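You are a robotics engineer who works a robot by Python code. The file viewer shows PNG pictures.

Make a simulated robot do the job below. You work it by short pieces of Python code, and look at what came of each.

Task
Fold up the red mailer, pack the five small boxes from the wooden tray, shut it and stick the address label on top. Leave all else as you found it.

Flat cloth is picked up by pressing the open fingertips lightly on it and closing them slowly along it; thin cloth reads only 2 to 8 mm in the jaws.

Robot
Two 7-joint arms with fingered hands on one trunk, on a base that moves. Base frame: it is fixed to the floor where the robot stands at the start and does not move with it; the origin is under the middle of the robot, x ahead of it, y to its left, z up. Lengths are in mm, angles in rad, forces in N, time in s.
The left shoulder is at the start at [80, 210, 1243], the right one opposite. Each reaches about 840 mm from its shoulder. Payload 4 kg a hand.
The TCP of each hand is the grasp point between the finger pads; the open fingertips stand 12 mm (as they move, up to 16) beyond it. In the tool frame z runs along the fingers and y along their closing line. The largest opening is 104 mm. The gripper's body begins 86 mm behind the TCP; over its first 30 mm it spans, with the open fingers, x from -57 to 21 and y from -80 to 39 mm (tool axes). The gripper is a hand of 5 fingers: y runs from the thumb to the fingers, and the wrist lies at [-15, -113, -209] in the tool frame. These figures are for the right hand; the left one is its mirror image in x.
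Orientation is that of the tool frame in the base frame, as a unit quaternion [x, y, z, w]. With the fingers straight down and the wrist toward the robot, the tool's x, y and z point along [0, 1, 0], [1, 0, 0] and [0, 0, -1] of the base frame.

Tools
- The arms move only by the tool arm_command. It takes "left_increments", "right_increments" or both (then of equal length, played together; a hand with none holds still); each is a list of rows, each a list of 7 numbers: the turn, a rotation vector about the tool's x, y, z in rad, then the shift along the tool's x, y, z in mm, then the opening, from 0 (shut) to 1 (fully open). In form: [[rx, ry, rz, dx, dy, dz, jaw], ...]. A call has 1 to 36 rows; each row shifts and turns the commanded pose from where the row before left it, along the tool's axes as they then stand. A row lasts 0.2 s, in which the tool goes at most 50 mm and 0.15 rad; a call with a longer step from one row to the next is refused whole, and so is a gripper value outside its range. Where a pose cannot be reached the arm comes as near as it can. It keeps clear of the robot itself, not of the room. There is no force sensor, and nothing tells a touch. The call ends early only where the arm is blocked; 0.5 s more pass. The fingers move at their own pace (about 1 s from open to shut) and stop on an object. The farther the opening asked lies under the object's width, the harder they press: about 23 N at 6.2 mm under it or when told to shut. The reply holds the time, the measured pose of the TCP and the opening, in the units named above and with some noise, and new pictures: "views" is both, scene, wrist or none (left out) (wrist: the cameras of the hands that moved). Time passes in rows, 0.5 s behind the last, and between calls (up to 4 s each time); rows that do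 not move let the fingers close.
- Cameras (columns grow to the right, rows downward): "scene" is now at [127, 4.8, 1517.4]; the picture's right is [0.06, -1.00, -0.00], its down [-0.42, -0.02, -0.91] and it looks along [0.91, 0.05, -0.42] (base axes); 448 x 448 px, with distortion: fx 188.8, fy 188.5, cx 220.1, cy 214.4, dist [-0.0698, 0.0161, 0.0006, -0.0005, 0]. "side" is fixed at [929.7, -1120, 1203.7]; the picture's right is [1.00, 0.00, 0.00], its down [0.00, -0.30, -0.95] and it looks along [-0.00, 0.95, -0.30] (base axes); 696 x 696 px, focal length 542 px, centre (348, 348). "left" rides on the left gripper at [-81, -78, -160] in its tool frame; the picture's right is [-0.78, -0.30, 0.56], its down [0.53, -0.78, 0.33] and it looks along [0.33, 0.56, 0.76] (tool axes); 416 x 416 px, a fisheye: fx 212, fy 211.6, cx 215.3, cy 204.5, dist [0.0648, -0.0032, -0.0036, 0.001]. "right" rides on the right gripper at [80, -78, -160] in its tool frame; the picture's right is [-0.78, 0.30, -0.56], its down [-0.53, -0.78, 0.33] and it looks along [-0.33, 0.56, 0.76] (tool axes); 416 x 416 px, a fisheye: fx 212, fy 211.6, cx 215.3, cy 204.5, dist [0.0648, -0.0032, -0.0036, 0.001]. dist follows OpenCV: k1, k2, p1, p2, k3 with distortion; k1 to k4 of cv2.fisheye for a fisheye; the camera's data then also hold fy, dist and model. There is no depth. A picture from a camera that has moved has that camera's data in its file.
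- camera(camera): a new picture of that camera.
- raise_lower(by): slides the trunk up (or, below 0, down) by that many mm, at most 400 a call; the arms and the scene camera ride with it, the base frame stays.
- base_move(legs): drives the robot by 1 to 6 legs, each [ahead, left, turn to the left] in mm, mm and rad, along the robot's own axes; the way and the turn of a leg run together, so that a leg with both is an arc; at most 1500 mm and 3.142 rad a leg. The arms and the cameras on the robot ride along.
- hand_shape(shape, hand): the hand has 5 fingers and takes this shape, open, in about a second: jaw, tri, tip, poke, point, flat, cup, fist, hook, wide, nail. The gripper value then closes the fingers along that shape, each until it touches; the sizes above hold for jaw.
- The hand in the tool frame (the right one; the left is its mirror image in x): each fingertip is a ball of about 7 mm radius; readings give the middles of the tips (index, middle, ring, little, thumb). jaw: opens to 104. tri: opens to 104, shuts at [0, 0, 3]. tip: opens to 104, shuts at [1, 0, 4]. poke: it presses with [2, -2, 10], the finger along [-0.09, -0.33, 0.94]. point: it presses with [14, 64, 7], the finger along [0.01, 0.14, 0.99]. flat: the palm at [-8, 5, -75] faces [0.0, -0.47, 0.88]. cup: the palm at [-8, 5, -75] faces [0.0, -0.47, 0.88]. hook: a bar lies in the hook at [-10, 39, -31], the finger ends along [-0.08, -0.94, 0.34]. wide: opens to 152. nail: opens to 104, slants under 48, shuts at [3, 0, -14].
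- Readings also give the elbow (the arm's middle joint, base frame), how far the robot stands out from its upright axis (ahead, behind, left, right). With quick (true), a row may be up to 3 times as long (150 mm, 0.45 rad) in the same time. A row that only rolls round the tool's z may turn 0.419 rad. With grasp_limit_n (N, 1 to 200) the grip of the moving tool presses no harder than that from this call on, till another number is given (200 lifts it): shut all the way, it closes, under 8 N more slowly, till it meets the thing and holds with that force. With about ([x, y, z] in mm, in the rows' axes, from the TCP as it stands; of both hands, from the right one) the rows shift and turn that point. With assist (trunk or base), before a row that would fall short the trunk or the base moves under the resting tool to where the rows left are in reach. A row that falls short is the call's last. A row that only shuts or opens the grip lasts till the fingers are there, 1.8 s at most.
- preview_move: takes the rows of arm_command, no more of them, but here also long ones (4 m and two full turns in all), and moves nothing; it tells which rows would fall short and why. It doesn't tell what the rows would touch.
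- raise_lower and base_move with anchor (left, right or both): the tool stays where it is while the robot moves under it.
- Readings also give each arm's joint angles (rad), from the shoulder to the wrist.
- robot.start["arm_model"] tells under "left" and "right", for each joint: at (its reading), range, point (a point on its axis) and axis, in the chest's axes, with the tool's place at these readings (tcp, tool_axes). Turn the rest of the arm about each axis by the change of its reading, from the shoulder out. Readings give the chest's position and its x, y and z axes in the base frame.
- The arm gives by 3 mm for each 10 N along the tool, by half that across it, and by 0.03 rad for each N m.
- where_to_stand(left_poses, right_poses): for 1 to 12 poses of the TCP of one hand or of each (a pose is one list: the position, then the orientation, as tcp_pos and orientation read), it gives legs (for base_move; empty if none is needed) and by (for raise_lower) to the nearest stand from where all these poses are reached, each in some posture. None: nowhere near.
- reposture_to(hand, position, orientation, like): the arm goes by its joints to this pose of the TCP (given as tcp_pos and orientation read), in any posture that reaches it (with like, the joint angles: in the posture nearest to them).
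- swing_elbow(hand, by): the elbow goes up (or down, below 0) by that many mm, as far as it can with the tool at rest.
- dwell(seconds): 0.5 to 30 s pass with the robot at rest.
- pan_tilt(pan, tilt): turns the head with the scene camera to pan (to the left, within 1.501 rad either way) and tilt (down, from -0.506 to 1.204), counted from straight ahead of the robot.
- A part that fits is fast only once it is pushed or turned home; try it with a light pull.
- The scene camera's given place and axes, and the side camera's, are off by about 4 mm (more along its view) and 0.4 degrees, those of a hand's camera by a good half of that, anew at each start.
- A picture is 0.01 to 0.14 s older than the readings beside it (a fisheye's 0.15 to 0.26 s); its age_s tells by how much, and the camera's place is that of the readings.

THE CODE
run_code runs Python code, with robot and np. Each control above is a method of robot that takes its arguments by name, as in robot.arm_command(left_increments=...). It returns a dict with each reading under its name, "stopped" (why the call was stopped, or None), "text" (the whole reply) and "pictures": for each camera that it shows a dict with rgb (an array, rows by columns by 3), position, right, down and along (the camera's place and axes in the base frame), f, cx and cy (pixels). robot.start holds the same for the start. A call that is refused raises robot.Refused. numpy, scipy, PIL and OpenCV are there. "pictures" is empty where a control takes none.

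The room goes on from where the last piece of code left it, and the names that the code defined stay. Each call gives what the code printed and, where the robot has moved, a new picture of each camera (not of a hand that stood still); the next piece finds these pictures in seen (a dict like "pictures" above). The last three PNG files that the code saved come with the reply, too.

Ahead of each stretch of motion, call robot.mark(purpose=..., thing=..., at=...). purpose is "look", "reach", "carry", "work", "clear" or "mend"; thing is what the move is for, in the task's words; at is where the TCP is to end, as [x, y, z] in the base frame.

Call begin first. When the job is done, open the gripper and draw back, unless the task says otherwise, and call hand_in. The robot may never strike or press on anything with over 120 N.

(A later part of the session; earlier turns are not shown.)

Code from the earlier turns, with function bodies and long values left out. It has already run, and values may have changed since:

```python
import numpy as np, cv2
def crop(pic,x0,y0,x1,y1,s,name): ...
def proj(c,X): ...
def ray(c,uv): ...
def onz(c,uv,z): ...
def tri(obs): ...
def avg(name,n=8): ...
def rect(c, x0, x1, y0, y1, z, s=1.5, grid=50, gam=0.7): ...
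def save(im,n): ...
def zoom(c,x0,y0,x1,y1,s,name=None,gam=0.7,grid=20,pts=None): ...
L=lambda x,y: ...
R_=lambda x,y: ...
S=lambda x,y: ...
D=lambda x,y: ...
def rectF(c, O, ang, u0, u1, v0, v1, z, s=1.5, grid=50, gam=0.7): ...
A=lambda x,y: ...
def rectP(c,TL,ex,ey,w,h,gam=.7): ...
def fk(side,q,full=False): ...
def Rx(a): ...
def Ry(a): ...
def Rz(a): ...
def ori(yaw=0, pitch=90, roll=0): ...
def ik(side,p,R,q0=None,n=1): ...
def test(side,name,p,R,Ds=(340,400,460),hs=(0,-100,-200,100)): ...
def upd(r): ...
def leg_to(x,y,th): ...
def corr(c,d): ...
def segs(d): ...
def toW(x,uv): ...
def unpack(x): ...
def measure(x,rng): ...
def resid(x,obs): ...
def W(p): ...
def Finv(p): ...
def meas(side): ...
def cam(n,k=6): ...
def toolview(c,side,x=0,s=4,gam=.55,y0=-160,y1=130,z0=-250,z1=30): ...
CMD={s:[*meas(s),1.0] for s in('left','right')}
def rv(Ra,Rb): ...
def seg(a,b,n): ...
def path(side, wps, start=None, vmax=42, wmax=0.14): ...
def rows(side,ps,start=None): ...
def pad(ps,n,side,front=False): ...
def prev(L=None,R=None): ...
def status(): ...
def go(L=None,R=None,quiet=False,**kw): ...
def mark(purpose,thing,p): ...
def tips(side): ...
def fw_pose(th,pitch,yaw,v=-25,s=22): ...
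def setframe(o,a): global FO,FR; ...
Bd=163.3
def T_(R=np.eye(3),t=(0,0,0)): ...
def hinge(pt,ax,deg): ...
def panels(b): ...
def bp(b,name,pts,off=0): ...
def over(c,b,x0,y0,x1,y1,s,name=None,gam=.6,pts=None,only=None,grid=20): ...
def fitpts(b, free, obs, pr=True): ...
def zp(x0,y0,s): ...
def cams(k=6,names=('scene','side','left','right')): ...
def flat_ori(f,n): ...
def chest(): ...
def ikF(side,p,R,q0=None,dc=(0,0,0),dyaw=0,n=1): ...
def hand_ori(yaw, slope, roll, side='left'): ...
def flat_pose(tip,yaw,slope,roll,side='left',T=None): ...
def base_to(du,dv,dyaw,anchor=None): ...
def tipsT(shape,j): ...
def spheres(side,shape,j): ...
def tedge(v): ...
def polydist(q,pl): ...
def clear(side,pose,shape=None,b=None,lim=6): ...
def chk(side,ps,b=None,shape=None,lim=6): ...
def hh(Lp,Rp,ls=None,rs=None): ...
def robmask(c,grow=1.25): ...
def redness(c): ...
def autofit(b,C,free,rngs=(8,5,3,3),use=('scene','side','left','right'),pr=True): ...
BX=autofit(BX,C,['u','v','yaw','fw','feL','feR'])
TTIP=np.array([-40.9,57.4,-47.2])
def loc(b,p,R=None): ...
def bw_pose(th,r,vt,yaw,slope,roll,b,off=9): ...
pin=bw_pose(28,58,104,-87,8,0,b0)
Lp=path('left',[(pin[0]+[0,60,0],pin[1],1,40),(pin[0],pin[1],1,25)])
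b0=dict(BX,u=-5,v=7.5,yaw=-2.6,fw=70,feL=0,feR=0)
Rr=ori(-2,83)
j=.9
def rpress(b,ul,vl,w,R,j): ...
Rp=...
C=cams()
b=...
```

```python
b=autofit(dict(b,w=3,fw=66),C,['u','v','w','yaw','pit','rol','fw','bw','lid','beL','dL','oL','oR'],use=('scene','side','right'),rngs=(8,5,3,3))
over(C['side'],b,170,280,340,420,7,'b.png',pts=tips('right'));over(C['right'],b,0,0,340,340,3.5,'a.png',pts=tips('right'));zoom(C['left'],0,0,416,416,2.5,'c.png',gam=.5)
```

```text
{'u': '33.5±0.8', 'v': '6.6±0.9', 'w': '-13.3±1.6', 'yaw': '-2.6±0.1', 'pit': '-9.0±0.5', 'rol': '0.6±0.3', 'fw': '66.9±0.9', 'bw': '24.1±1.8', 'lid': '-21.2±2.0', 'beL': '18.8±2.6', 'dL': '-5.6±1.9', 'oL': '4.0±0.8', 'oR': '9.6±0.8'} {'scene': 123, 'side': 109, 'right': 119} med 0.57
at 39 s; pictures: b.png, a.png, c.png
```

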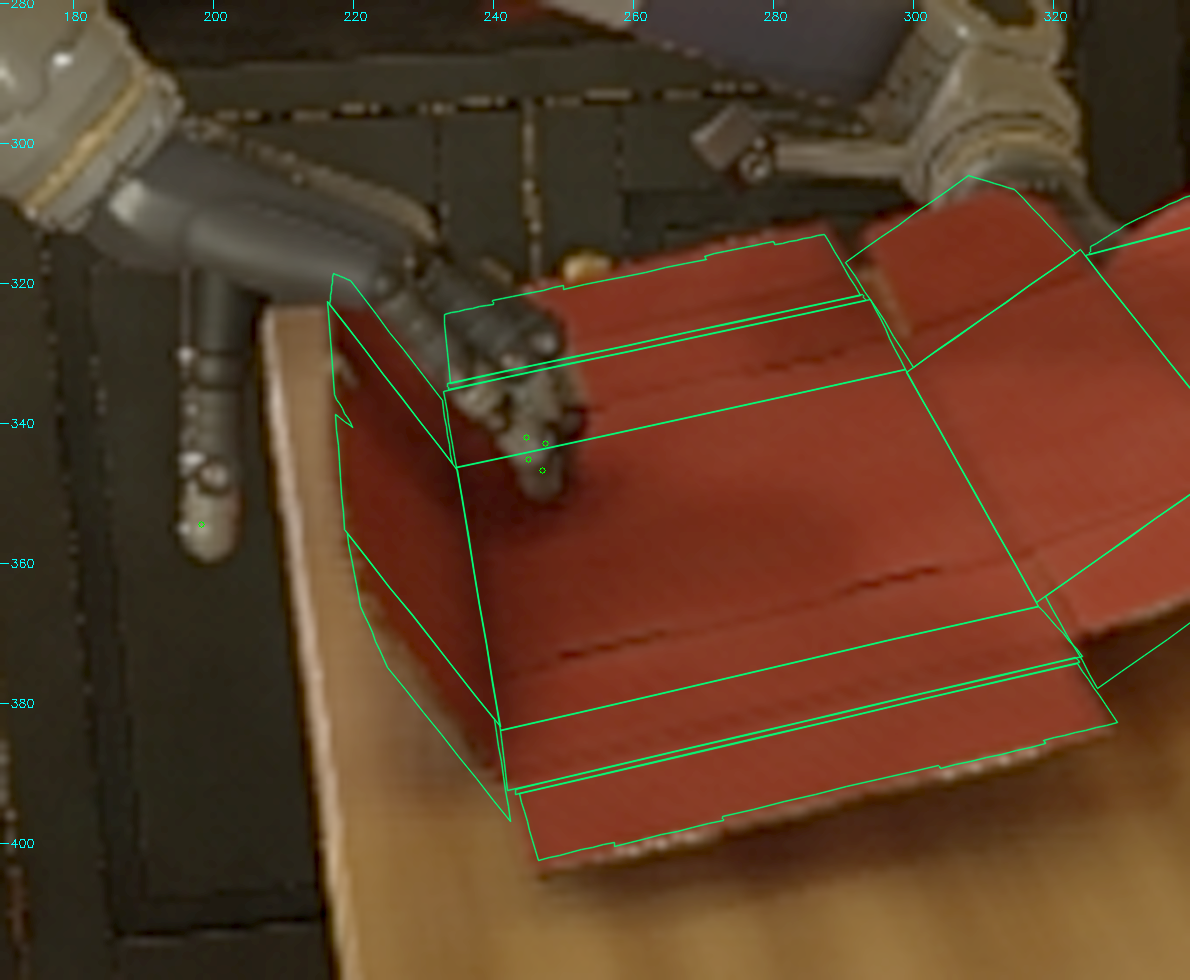

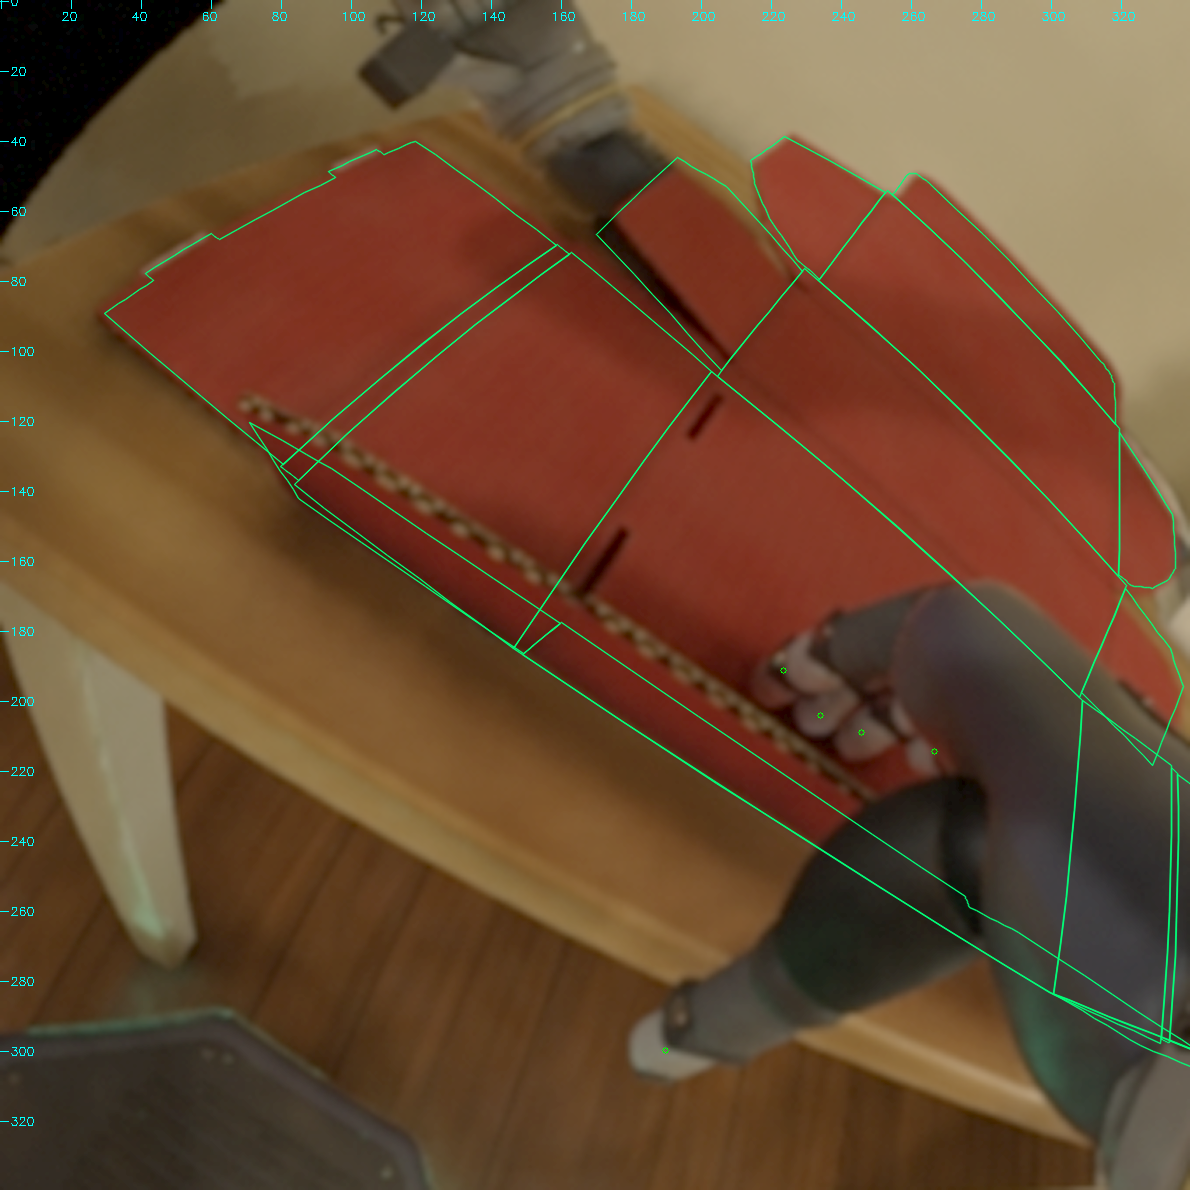

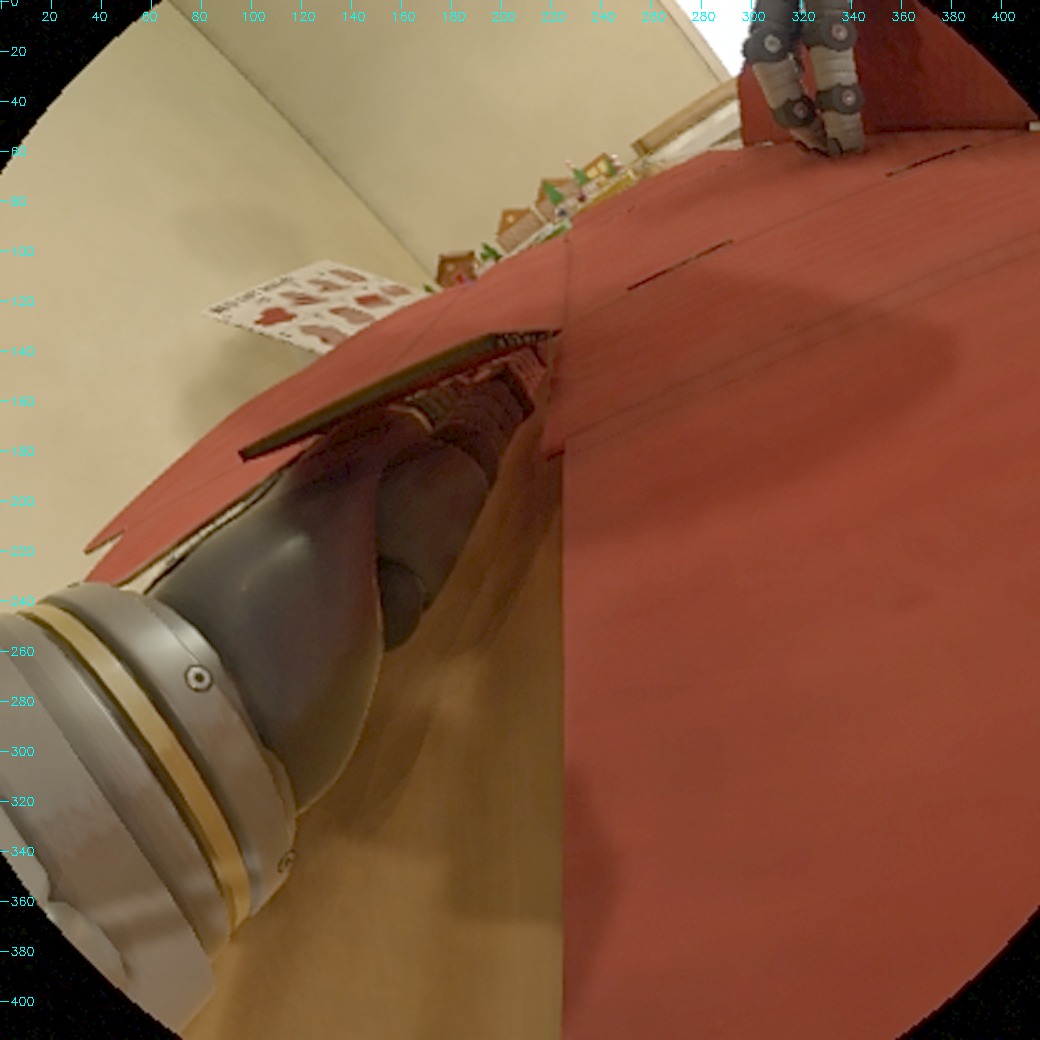

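```python
b0=dict(BX,u=29,v=6.5,yaw=-2.6,fw=70,feL=0,feR=0);bt=dict(b0,pit=-11,bw=3)
Rr=ori(-2,80);j=.97
Rp=path('right',[(CMD['right'][0]+[0,0,27],None,.9,15),(rpress(b0,60,42,36,Rr,j),Rr,j,15),(rpress(b0,60,42,8,Rr,j),Rr,j,14)])
chk('right',Rp,bt,lim=10)
mark('mend','red mailer base',Rp[-1][0])
go(R=Rp)
C=cams();print(tips('right').round(1))
b=autofit(dict(b0,pit=-7,bw=14,lid=-5),C,['u','v','yaw','pit','fw','bw','lid','beL'],use=('scene','side','right'),rngs=(10,8,5,3))
over(C['side'],b,170,240,450,420,4.5,'b.png',pts=tips('right'))
```

```text
right 0 [ 6. 59. 15.] {'base': ('f1tip', 2)}
right 3 [34. 59. 30.] {'fw': ('thd', 1)}
right 4 [34. 59. 16.] {'TABLE': ('thtip', -4), 'base': ('f1tip', 1), 'fw': ('thp', -4)}
right 5 [34. 59.  2.] {'TABLE': ('thtip', -18), 'base': ('f2tip', -6), 'fw': ('thp', -6)}
t 40.4
left p [253.4 131.2 -47.9] err [-0.2 -1.3 -0. ] rot [-0.  -0.2 -0.3] w 0.1 flat q [0.168, 0.613, 0.073, 0.543, 1.114, -1.421, -1.953] el [-19. 316. 188.]
right p [31.9 56.7 10.7] err [-1.7 -2.1  8.8] rot [-1.3  0.  -0.2] w 99.7 jaw q [-0.56, -0.344, -0.335, 1.916, 2.389, 1.004, -2.213] el [-350. -150.  166.]
[[ 88.2  60.7  18.7]
 [ 89.4  43.7  19.7]
 [ 88.1  28.7  21.4]
 [ 82.5  11.8  39.5]
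 [-29.3  58.8  -1.4]]
{'u': '33.2±0.4', 'v': '6.2±1.0', 'yaw': '-3.2±0.1', 'pit': '-7.6±0.5', 'fw': '68.9±0.8', 'bw': '15.9±1.6', 'lid': '-12.4±1.4', 'beL': '15.9±2.0'} {'scene': 131, 'side': 115, 'right': 115} med 0.56
at 40 s; pictures: scene, right, side, b.png
```

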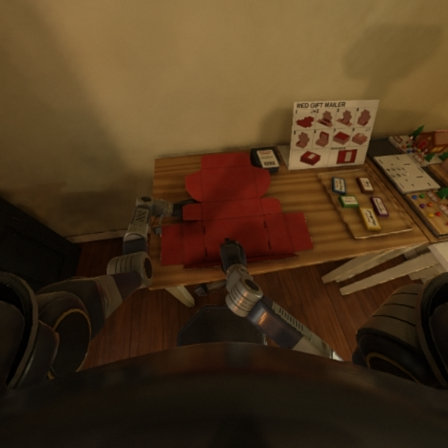

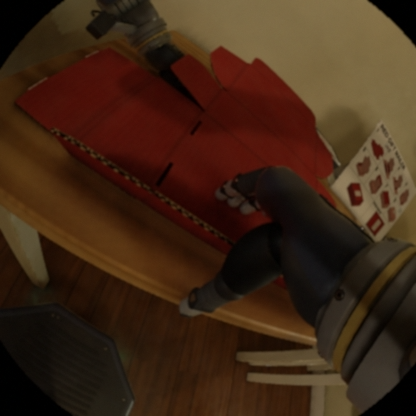

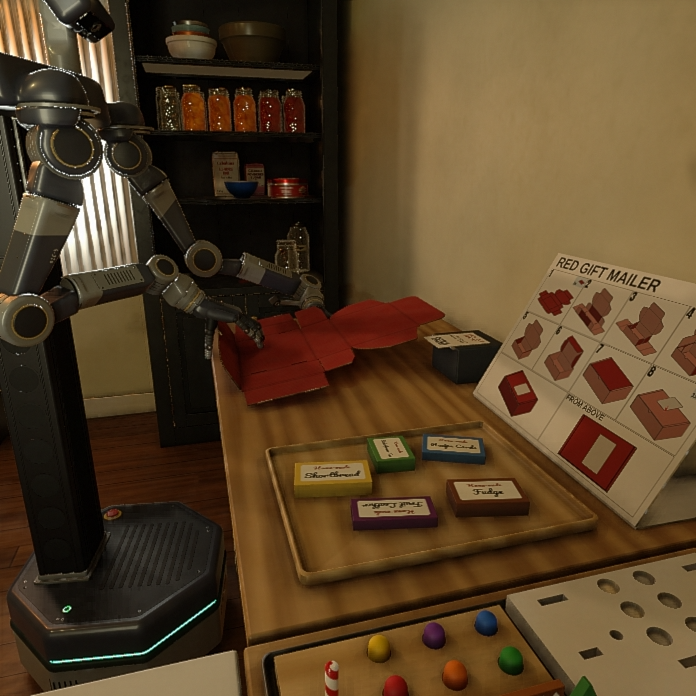

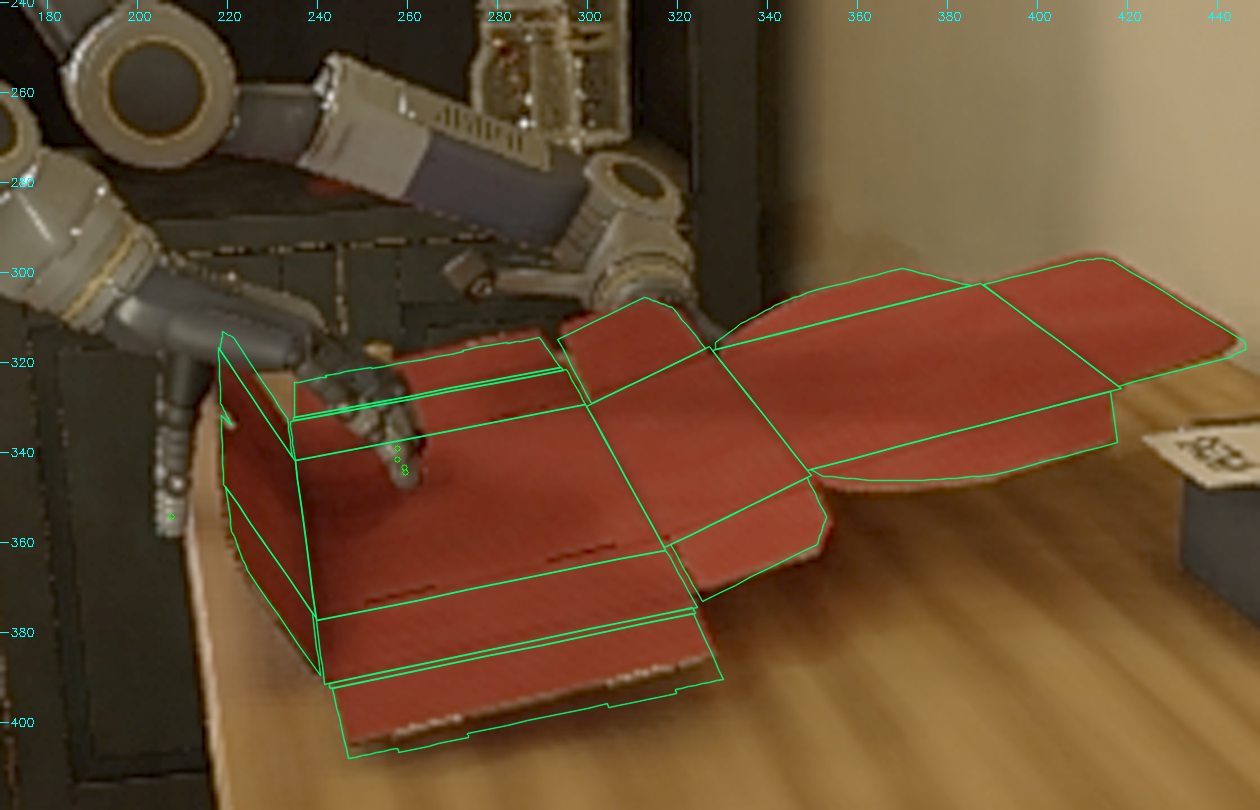

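```python
Rp=path('right',[(CMD['right'][0]+[-22,0,1],None,None,11),(CMD['right'][0]+[-43,0,-2],None,None,11)])
mark('mend','red mailer',Rp[-1][0])
go(R=Rp)
C=cams();print(tips('right').round(1),tips('left').round(1))
b=autofit(dict(b0,u=-8,pit=-3,bw=20,lid=-7,beL=15),C,['u','v','yaw','pit','rol','fw','bw','lid','beL'],use=('scene','side','right'),rngs=(12,8,5,3))
over(C['side'],b,170,240,450,420,4.5,'b.png',pts=tips('right'));over(C['scene'],b,140,140,345,300,6,'c.png')
```

```text
t 41.9
left p [254.8 132.2 -46.5] err [ 1.1 -0.2  1.4] rot [-0.2 -0.1 -0.3] w 96.1 flat q [0.168, 0.609, 0.073, 0.555, 1.115, -1.424, -1.951] el [-16. 317. 183.]
right p [-9.8 56.3  6.7] err [-0.5 -2.4  6.8] rot [-1.4  0.  -0.2] w 95.2 jaw q [-0.59, -0.468, -0.4, 1.955, 2.251, 0.998, -2.082] el [-380. -165.  180.]
[[ 46.4  60.4  14.9]
 [ 45.3  43.8  14.3]
 [ 46.3  28.4  17.5]
 [ 40.7  11.6  35.7]
 [-65.9  58.7  -6.8]] [[244.7  60.   21.4]
 [267.3  49.   21.7]
 [290.   58.5  20.9]
 [310.4  84.   17.2]
 [214.8 103.3  22.5]]
{'u': '32.2±0.4', 'v': '8.5±1.0', 'yaw': '-3.4±0.1', 'pit': '-11.0±0.5', 'rol': '-0.5±0.1', 'fw': '70.7±0.8', 'bw': '6.1±1.7', 'lid': '-7.2±1.5', 'beL': '2.7±5.9'} {'scene': 131, 'side': 117, 'right': 122} med 0.49
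at 42 s; pictures: scene, right, left, side, b.png, c.png
```

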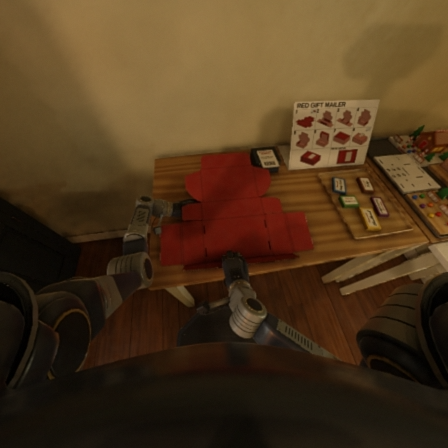

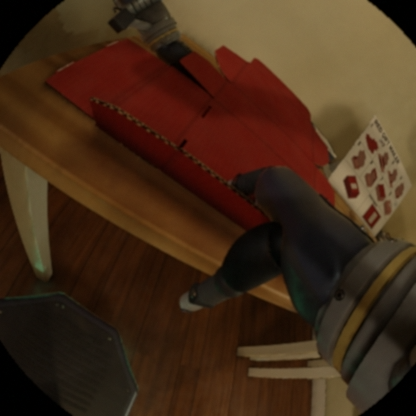

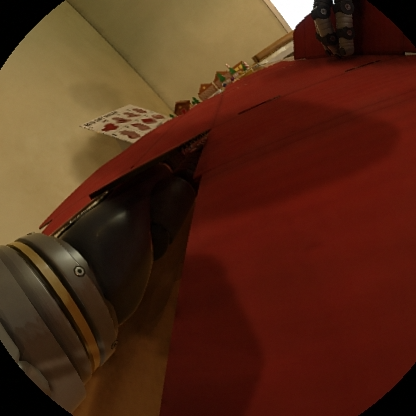

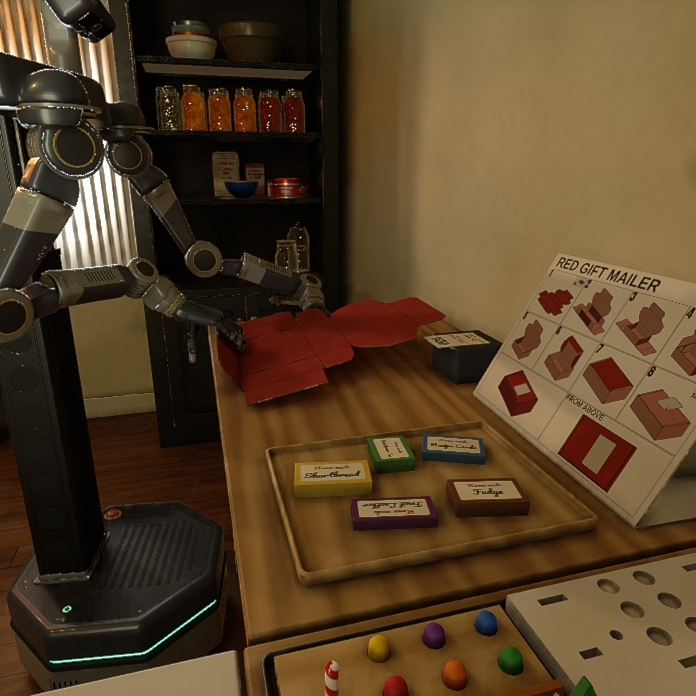

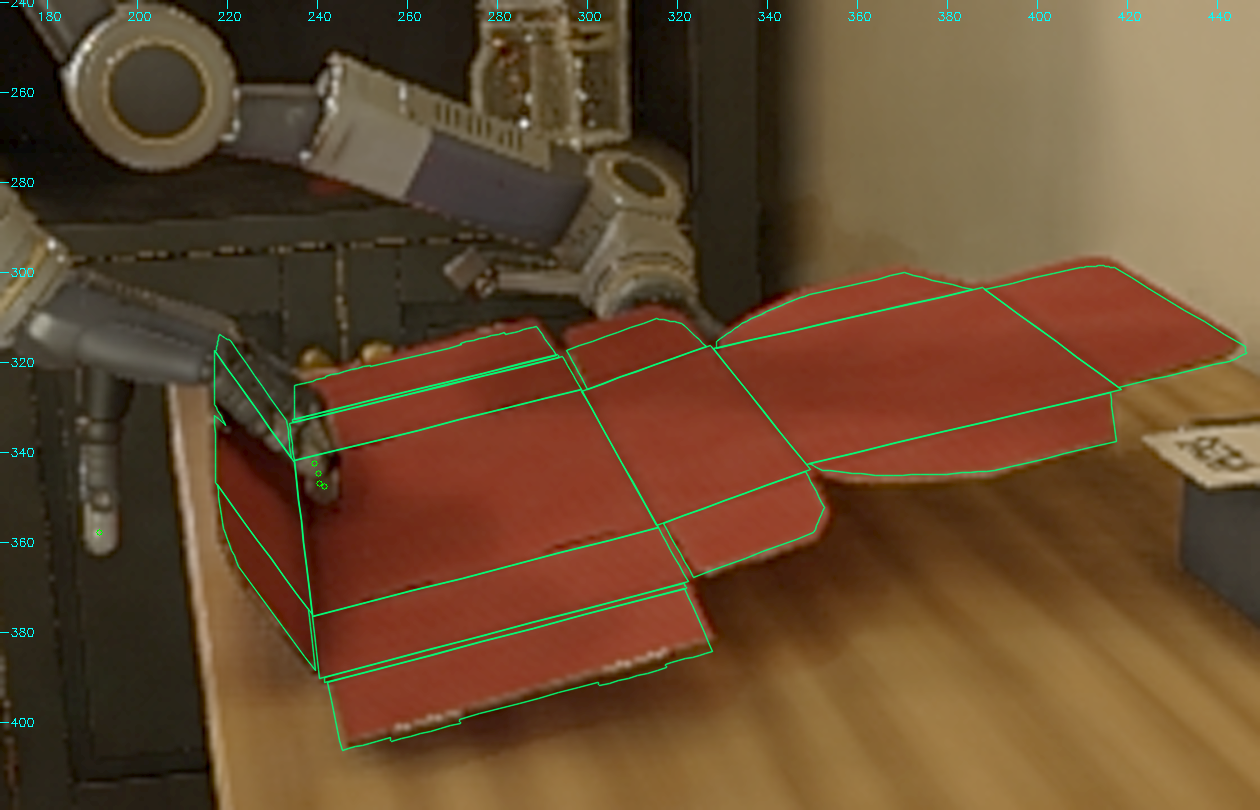

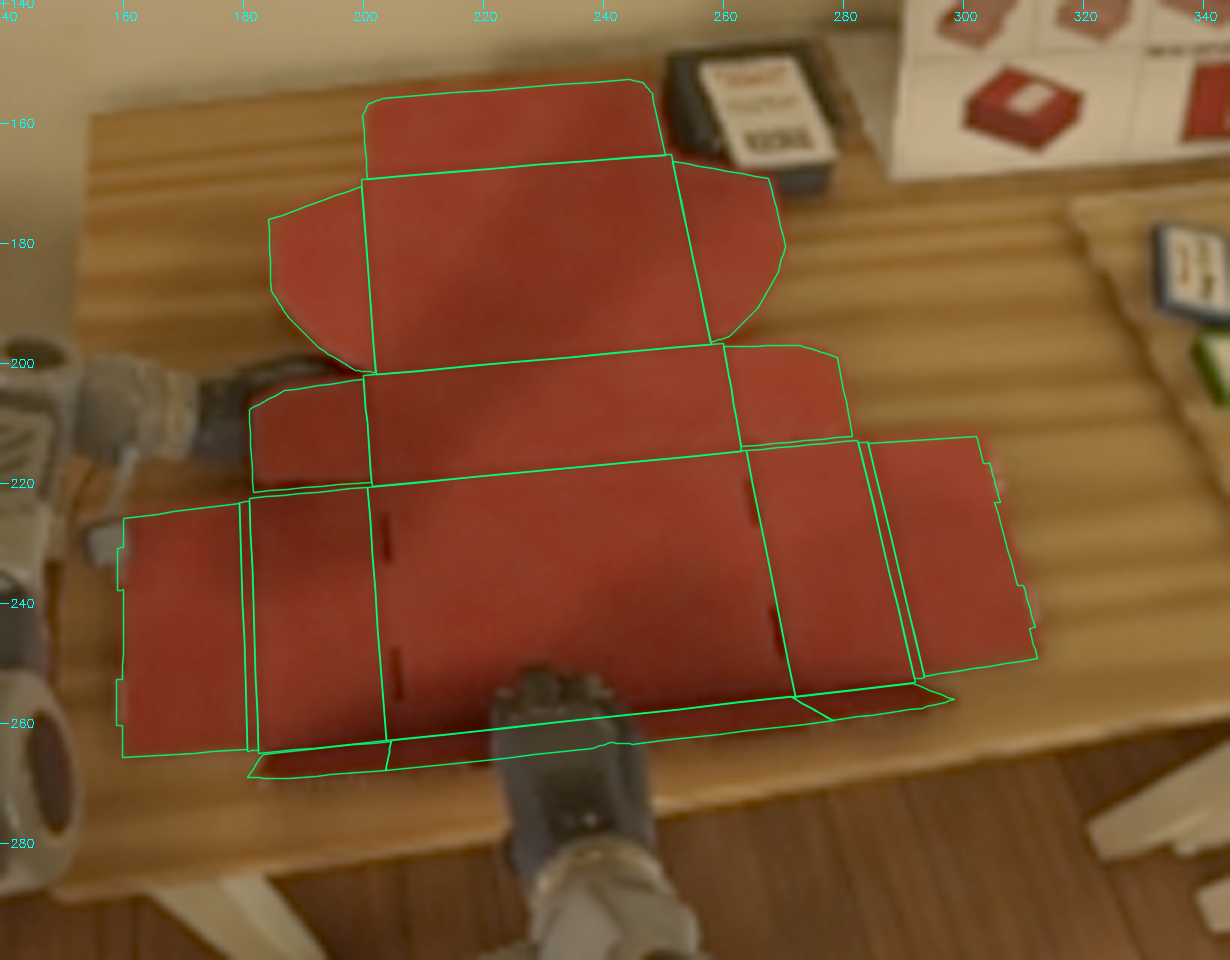

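```python
def gate(side,ps,b=None,shape=None,table=-8):
    for i,p in enumerate(ps):
        o=clear(side,p,shape,None,lim=table)
        assert not o,(side,i,o)
c0=CMD['right'][0]
Rp=path('right',[(c0+[0,0,11],None,1.0,-1),(c0+[-54,0,11],None,1.0,14)])
gate('right',Rp);prev(R=Rp)
mark('mend','red mailer',Rp[-1][0])
go(R=Rp)
C=cams();print(tips('right').round(1))
b=autofit(dict(b0,u=-8,pit=-9,bw=5,lid=-5,beL=5),C,['u','v','yaw','pit','rol','fw','bw','lid','beL'],use=('scene','side','right'),rngs=(12,8,5,3))
over(C['side'],b,170,240,450,420,4.5,'b.png',pts=tips('right'));over(C['scene'],b,140,140,345,300,6,'c.png')
```

```text
every row is in reach
right fingertips at the last pose, as now bent (base frame): [[620.0, 82.0, 818.0], [623.0, 65.0, 817.0], [629.0, 50.0, 821.0], [628.0, 33.0, 839.0], [512.0, 47.0, 799.0]]
t 43.5
left p [254.8 132.3 -46.5] err [ 1.2 -0.1  1.4] rot [-0.2 -0.1 -0.3] w 0.0 flat q [0.168, 0.607, 0.073, 0.559, 1.115, -1.424, -1.95] el [-21. 317. 185.]
right p [-67.8  57.4  13.8] err [-4.4 -1.3  2.9] rot [-0.2 -0.1 -0.1] w 103.9 jaw q [-0.625, -0.616, -0.504, 2.023, 2.103, 1.054, -1.953] el [-408. -187.  208.]
[[  -9.7   61.2   21.5]
 [  -9.    44.5   20.9]
 [ -10.2   28.5   22.9]
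 [ -16.5   13.1   42.7]
 [-125.8   60.5    1.4]]
{'u': '-9.7±0.4', 'v': '5.7±1.0', 'yaw': '-4.3±0.1', 'pit': '-10.3±0.4', 'rol': '1.0±0.1', 'fw': '65.2±0.7', 'bw': '-0.1±1.5', 'lid': '-5.2±1.5', 'beL': '1.6±1.2'} {'scene': 137, 'side': 121, 'right': 120} med 0.4
at 43 s; pictures: scene, right, left, side, b.png, c.png
```

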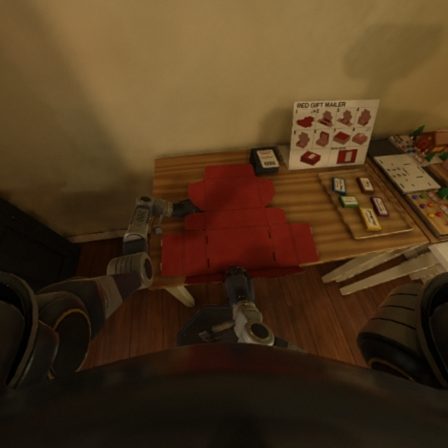

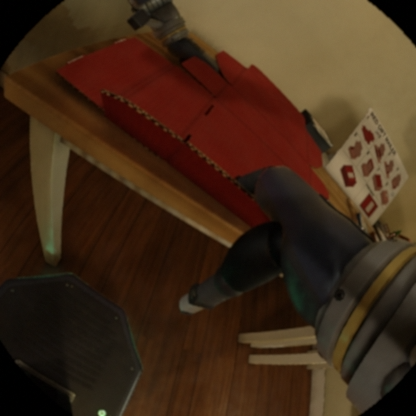

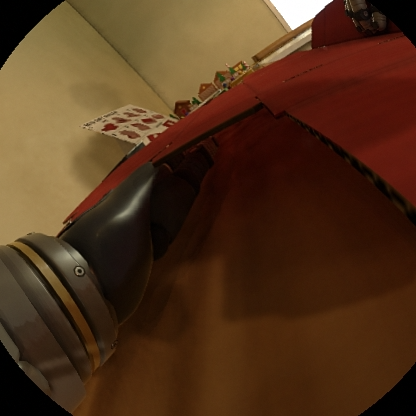

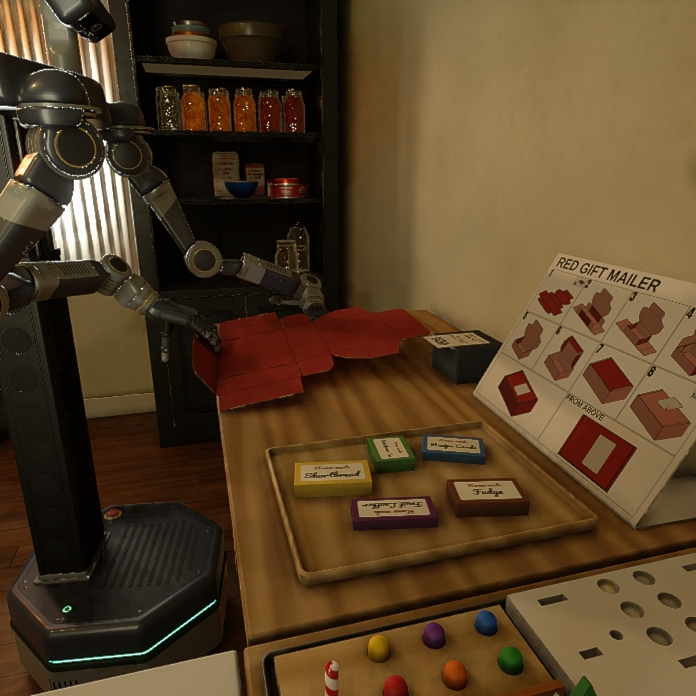

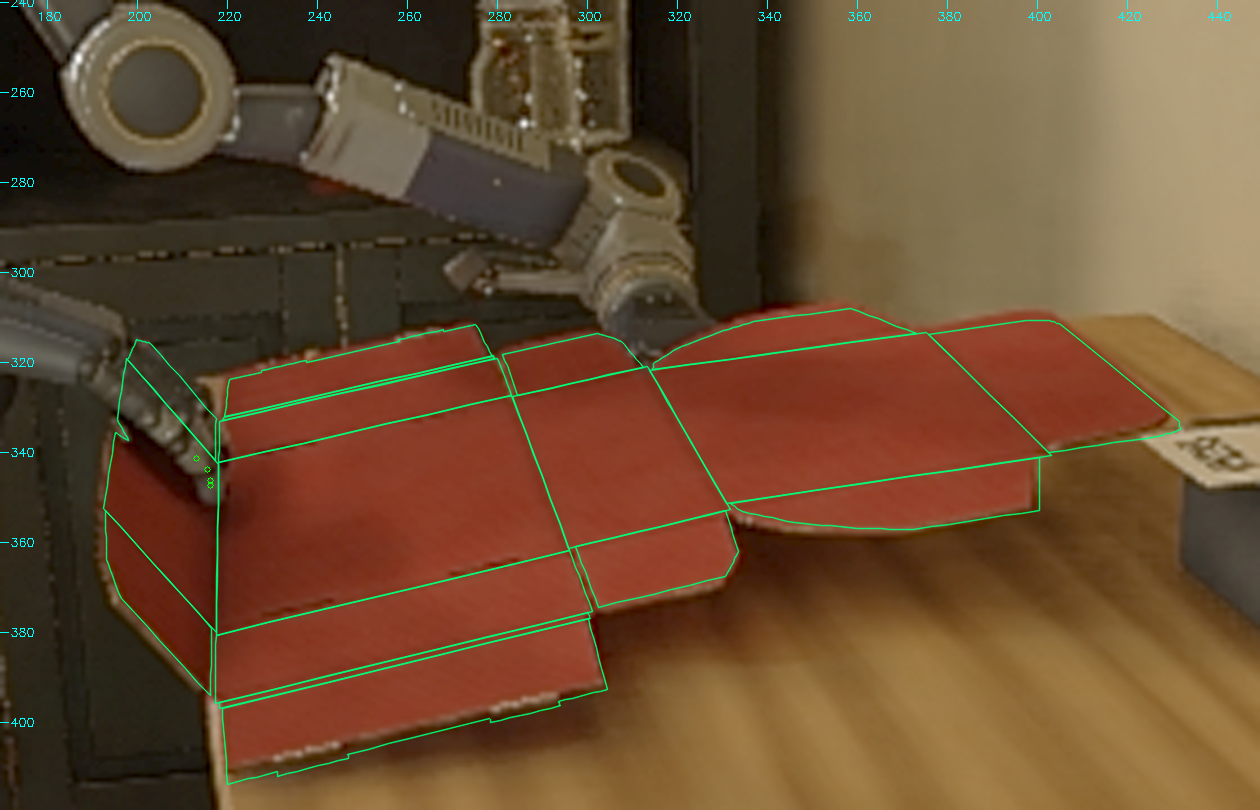

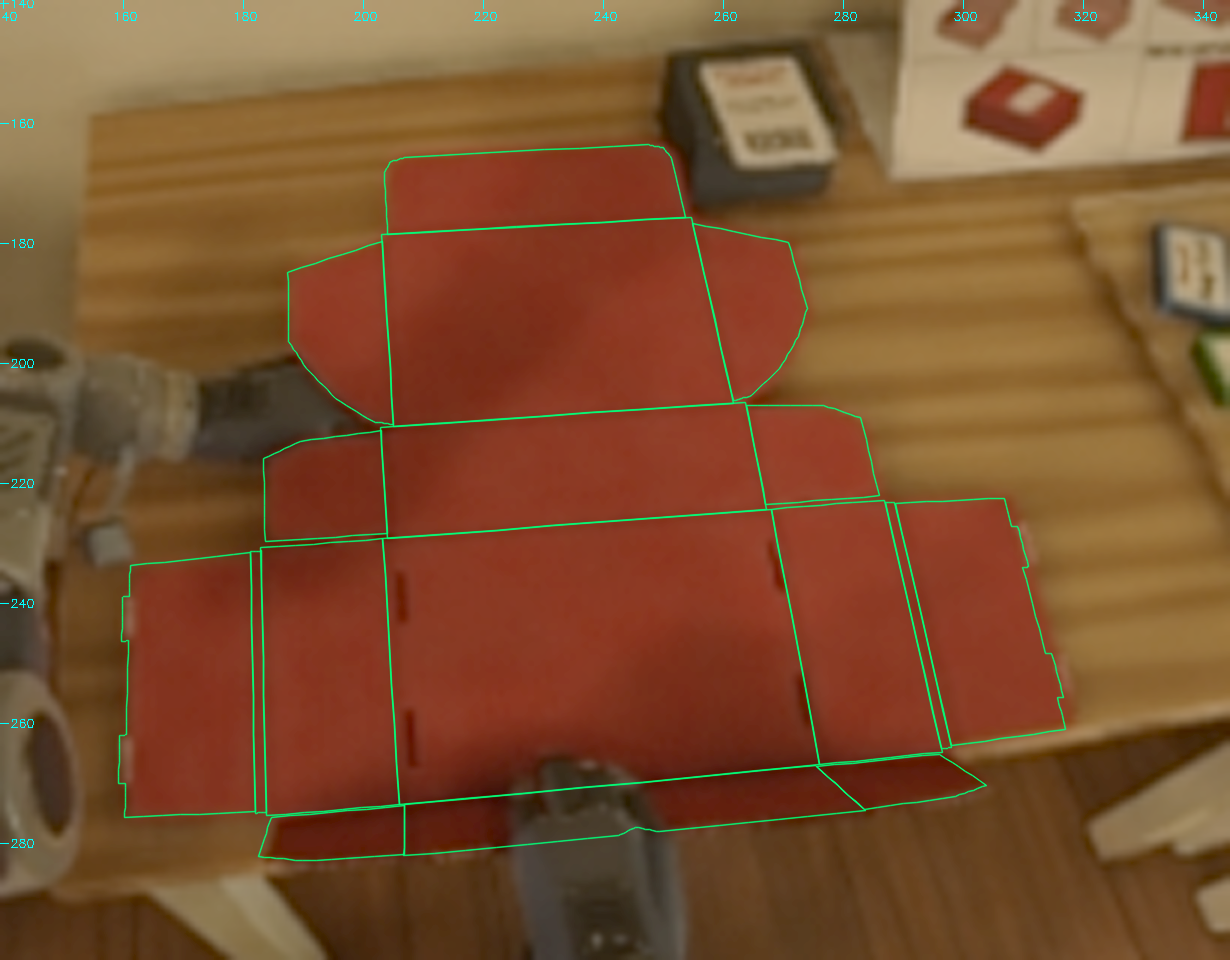

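```python
b0=dict(b,pit=0,rol=0,bw=25,lid=0,beL=0,fw=68)
for pt in(80,85,90,95):
    for ul in(50,56,62):
        Rr=ori(-4,pt);o=[]
        for bb,w in((b,22),(b0,11)):
            o.append(clear('right',(rpress(b0,ul,42,w,Rr,1),Rr,1),b=bb,lim=25).get('fw'))
        print(pt,ul,o,clear('right',(rpress(b0,ul,42,11,Rr,1),Rr,1),b=dict(b0,bw=135),lim=25).get('lid'))
```

```text
80 50 [('thp', 3), ('palm', 7)] None
80 56 [('thp', -3), ('palm', 10)] None
80 62 [('thp', -9), ('thp', 4)] ('f1d', 25)
85 50 [('thp', 2), ('thp', 12)] None
85 56 [('thp', -1), ('thp', 6)] None
85 62 [('thd', -5), ('thp', 1)] ('f3d', 22)
90 50 [('thd', 2), ('thp', 9)] None
90 56 [('thd', -3), ('thp', 3)] ('f3d', 22)
90 62 [('thd', -6), ('thp', -3)] ('f3d', 17)
95 50 [('thd', 3), ('thp', 6)] ('cuff', 15)
95 56 [('thd', -3), ('thp', 1)] ('cuff', 9)
95 62 [('thd', -9), ('thp', -3)] ('cuff', 4)
at 43 s; pictures: none, as the robot has not moved
```

```python
Rr=ori(-4,86)
Rp=path('right',[(CMD['right'][0]+[18,0,10],ori(-3,83),1,20),(rpress(b0,52,42,28,Rr,1),Rr,1,18),(rpress(b0,55,42,14,Rr,1),Rr,1,14),(rpress(b0,57,42,2,Rr,1),Rr,1,7)])
gate('right',Rp)
mark('work','red mailer base',Rp[-1][0])
go(R=Rp)
C=cams();print(tips('right').round(1),tips('left').round(1))
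b=autofit(dict(b0,pit=-2,bw=22,lid=-7,beL=12),C,['u','v','yaw','pit','rol','fw','bw','lid','beL'],use=('scene','side','right'),rngs=(12,8,5,3))
over(C['side'],b,170,240,450,420,4.5,'b.png',pts=tips('right'));over(C['scene'],b,140,140,345,300,6,'c.png')
```

```text
t 45.6
left p [254.8 132.1 -47.5] err [ 1.2 -0.3  0.4] rot [ 0.1 -0.1 -0.2] w 0.0 flat q [0.166, 0.611, 0.073, 0.548, 1.114, -1.419, -1.953] el [-21. 321. 186.]
right p [-11.1  56.5  11.8] err [-2.8 -1.9 10. ] rot [-1.9 -0.1  0.1] w 101.6 jaw q [-0.524, -0.41, -0.429, 1.99, 2.391, 1.122, -2.197] el [-368. -152.  177.]
[[ 47.2  58.5  15. ]
 [ 44.4  41.7  15.2]
 [ 45.8  25.4  16.5]
 [ 40.4  10.1  36.7]
 [-69.8  61.8   3.8]] [[245.3  58.2  17.9]
 [267.7  47.5  18.6]
 [289.9  57.9  19.5]
 [310.4  83.9  16.5]
 [214.7 102.8  21.2]]
{'u': '-9.2±0.4', 'v': '4.3±1.0', 'yaw': '-4.5±0.1', 'pit': '-3.8±0.3', 'rol': '-0.3±0.1', 'fw': '66.6±0.7', 'bw': '18.2±1.5', 'lid': '-7.4±1.6', 'beL': '3.7±1.6'} {'scene': 136, 'side': 112, 'right': 118} med 0.54
at 46 s; pictures: scene, right, side, b.png, c.png
```

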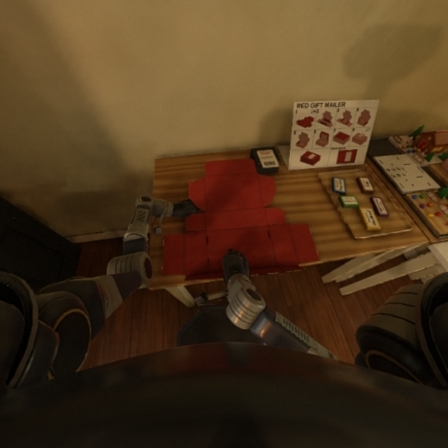

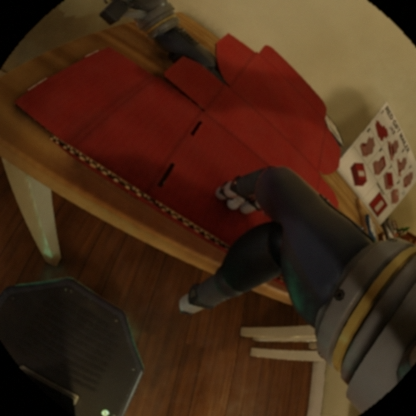

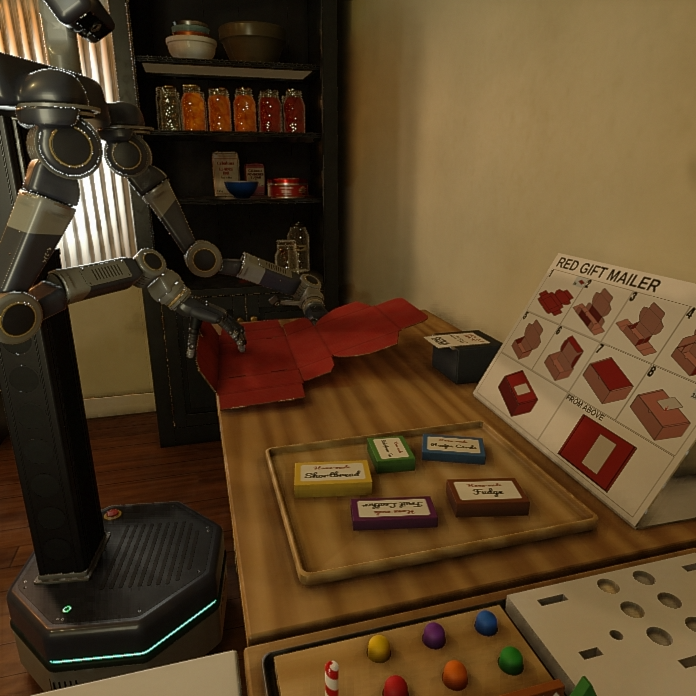

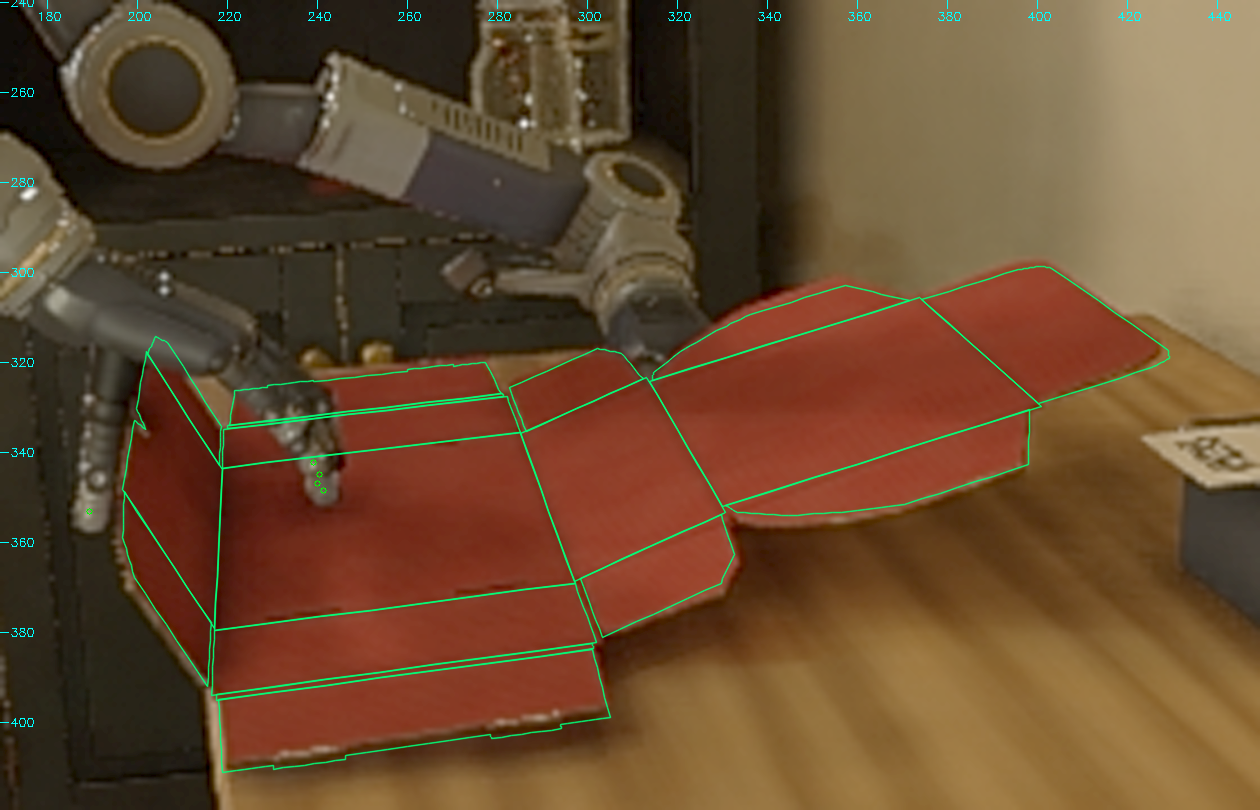

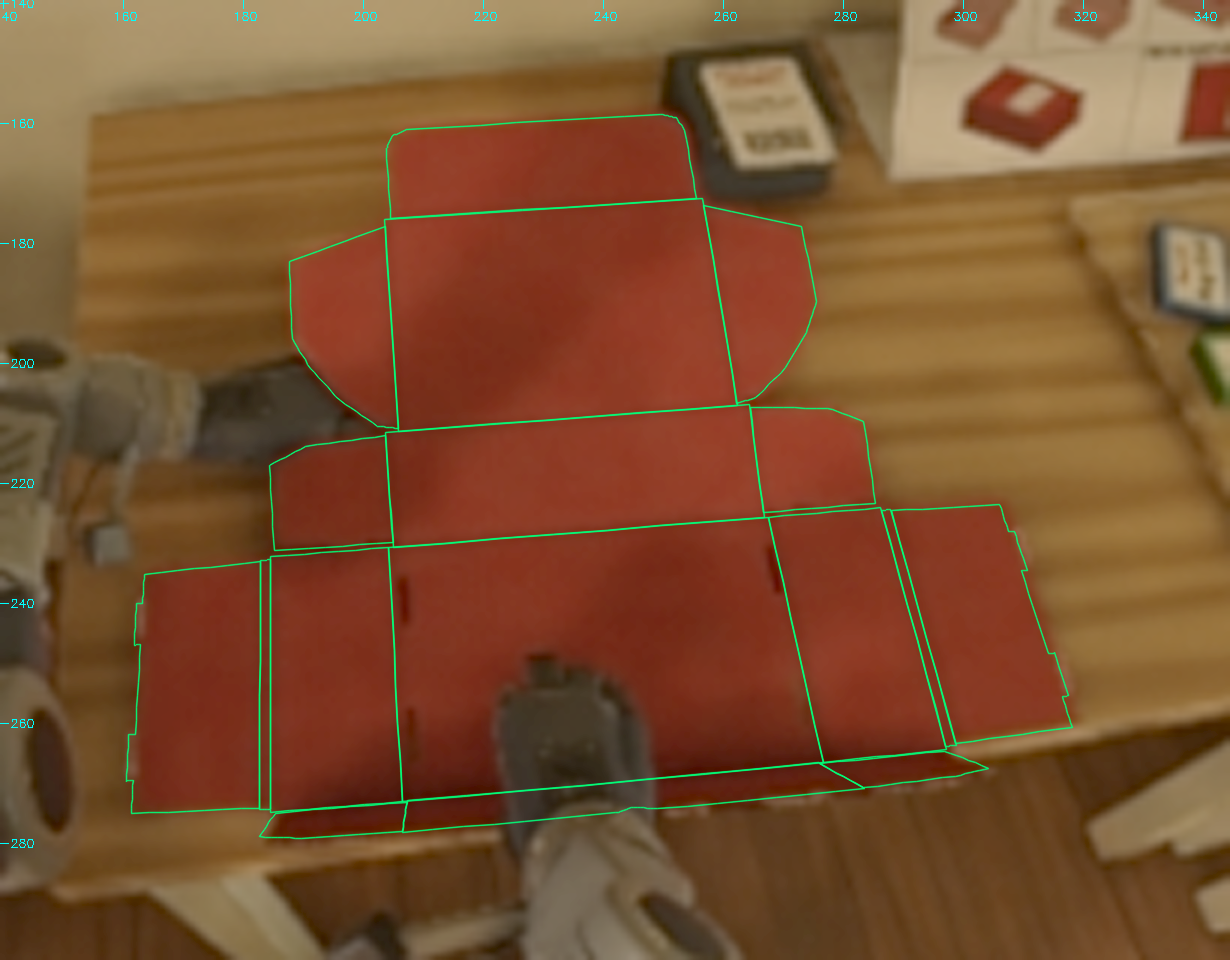

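```python
b0=dict(b,pit=0,rol=0,lid=0,beL=0,fw=68)
Rr=ori(-4,92)
Rp=path('right',[(rpress(b0,57,42,2,Rr,1),Rr,1,-2)])
ths=[32,42,54,66,78];sl=[9,10,11,13,15];vs=[111,106,103,103,103]
Lp=[tuple(CMD['left'])]+[bw_pose(t,60,v,-85,s,0,b0) for t,s,v in zip(ths,sl,vs)]
gate('left',Lp,table=2);hh(Lp,Rp);prev(L=Lp,R=Rp)
mark('work','red mailer back wall',Lp[-1][0])
go(L=Lp,R=Rp)
C=cams();print(tips('right').round(1),tips('left').round(1))
b=autofit(dict(b0,pit=-2,bw=70,lid=-3,beL=5),C,['u','v','yaw','pit','rol','fw','bw','lid','beL'],use=('scene','side','right'),rngs=(14,10,5,3))
over(C['side'],b,170,190,450,420,4.2,'b.png',pts=tips('right'));over(C['scene'],b,140,130,345,300,5.5,'c.png')
```

```text
hand-hand (120, 5, 'thtip', 'f1d')
every row is in reach
left fingertips at the last pose, as now bent (base frame): [[835.0, 135.0, 851.0], [859.0, 130.0, 850.0], [877.0, 146.0, 852.0], [891.0, 177.0, 853.0], [793.0, 168.0, 859.0]]
right fingertips at the last pose, as now bent (base frame): [[676.0, 95.0, 804.0], [678.0, 78.0, 804.0], [684.0, 63.0, 806.0], [686.0, 47.0, 826.0], [562.0, 62.0, 809.0]]
t 47.3
left p [222.7 126.5  -4.7] err [-0.8 -2.8  1.7] rot [ 0.1  0.  -0.3] w 0.0 flat q [0.127, 0.433, 0.024, 1.03, 1.009, -1.485, -1.644] el [-65. 314. 163.]
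right p [-9.7 52.1 13.9] err [-2.4 -4.6  5.8] rot [-1.8 -0.1 -0.1] w 103.7 jaw q [-0.496, -0.342, -0.405, 2.012, 2.552, 1.236, -2.33] el [-353. -140.  166.]
[[ 48.6  54.4  10.9]
 [ 50.7  38.3  10.6]
 [ 47.5  21.2  12.3]
 [ 44.3   5.8  32.8]
 [-68.9  57.2  12.2]] [[212.2  45.8  52.5]
 [235.   34.2  51. ]
 [257.3  44.4  52.7]
 [279.   68.7  55.8]
 [187.3  89.3  60.9]]
{'u': '-4.7±0.3', 'v': '5.1±0.8', 'yaw': '-6.2±0.1', 'pit': '-0.6±0.2', 'rol': '-0.9±0.1', 'fw': '68.2±0.6', 'bw': '86.1±0.8', 'lid': '-4.5±1.1', 'beL': '2.4±1.3'} {'scene': 125, 'side': 108, 'right': 68} med 0.46
at 48 s; pictures: scene, right, left, side, b.png, c.png
```

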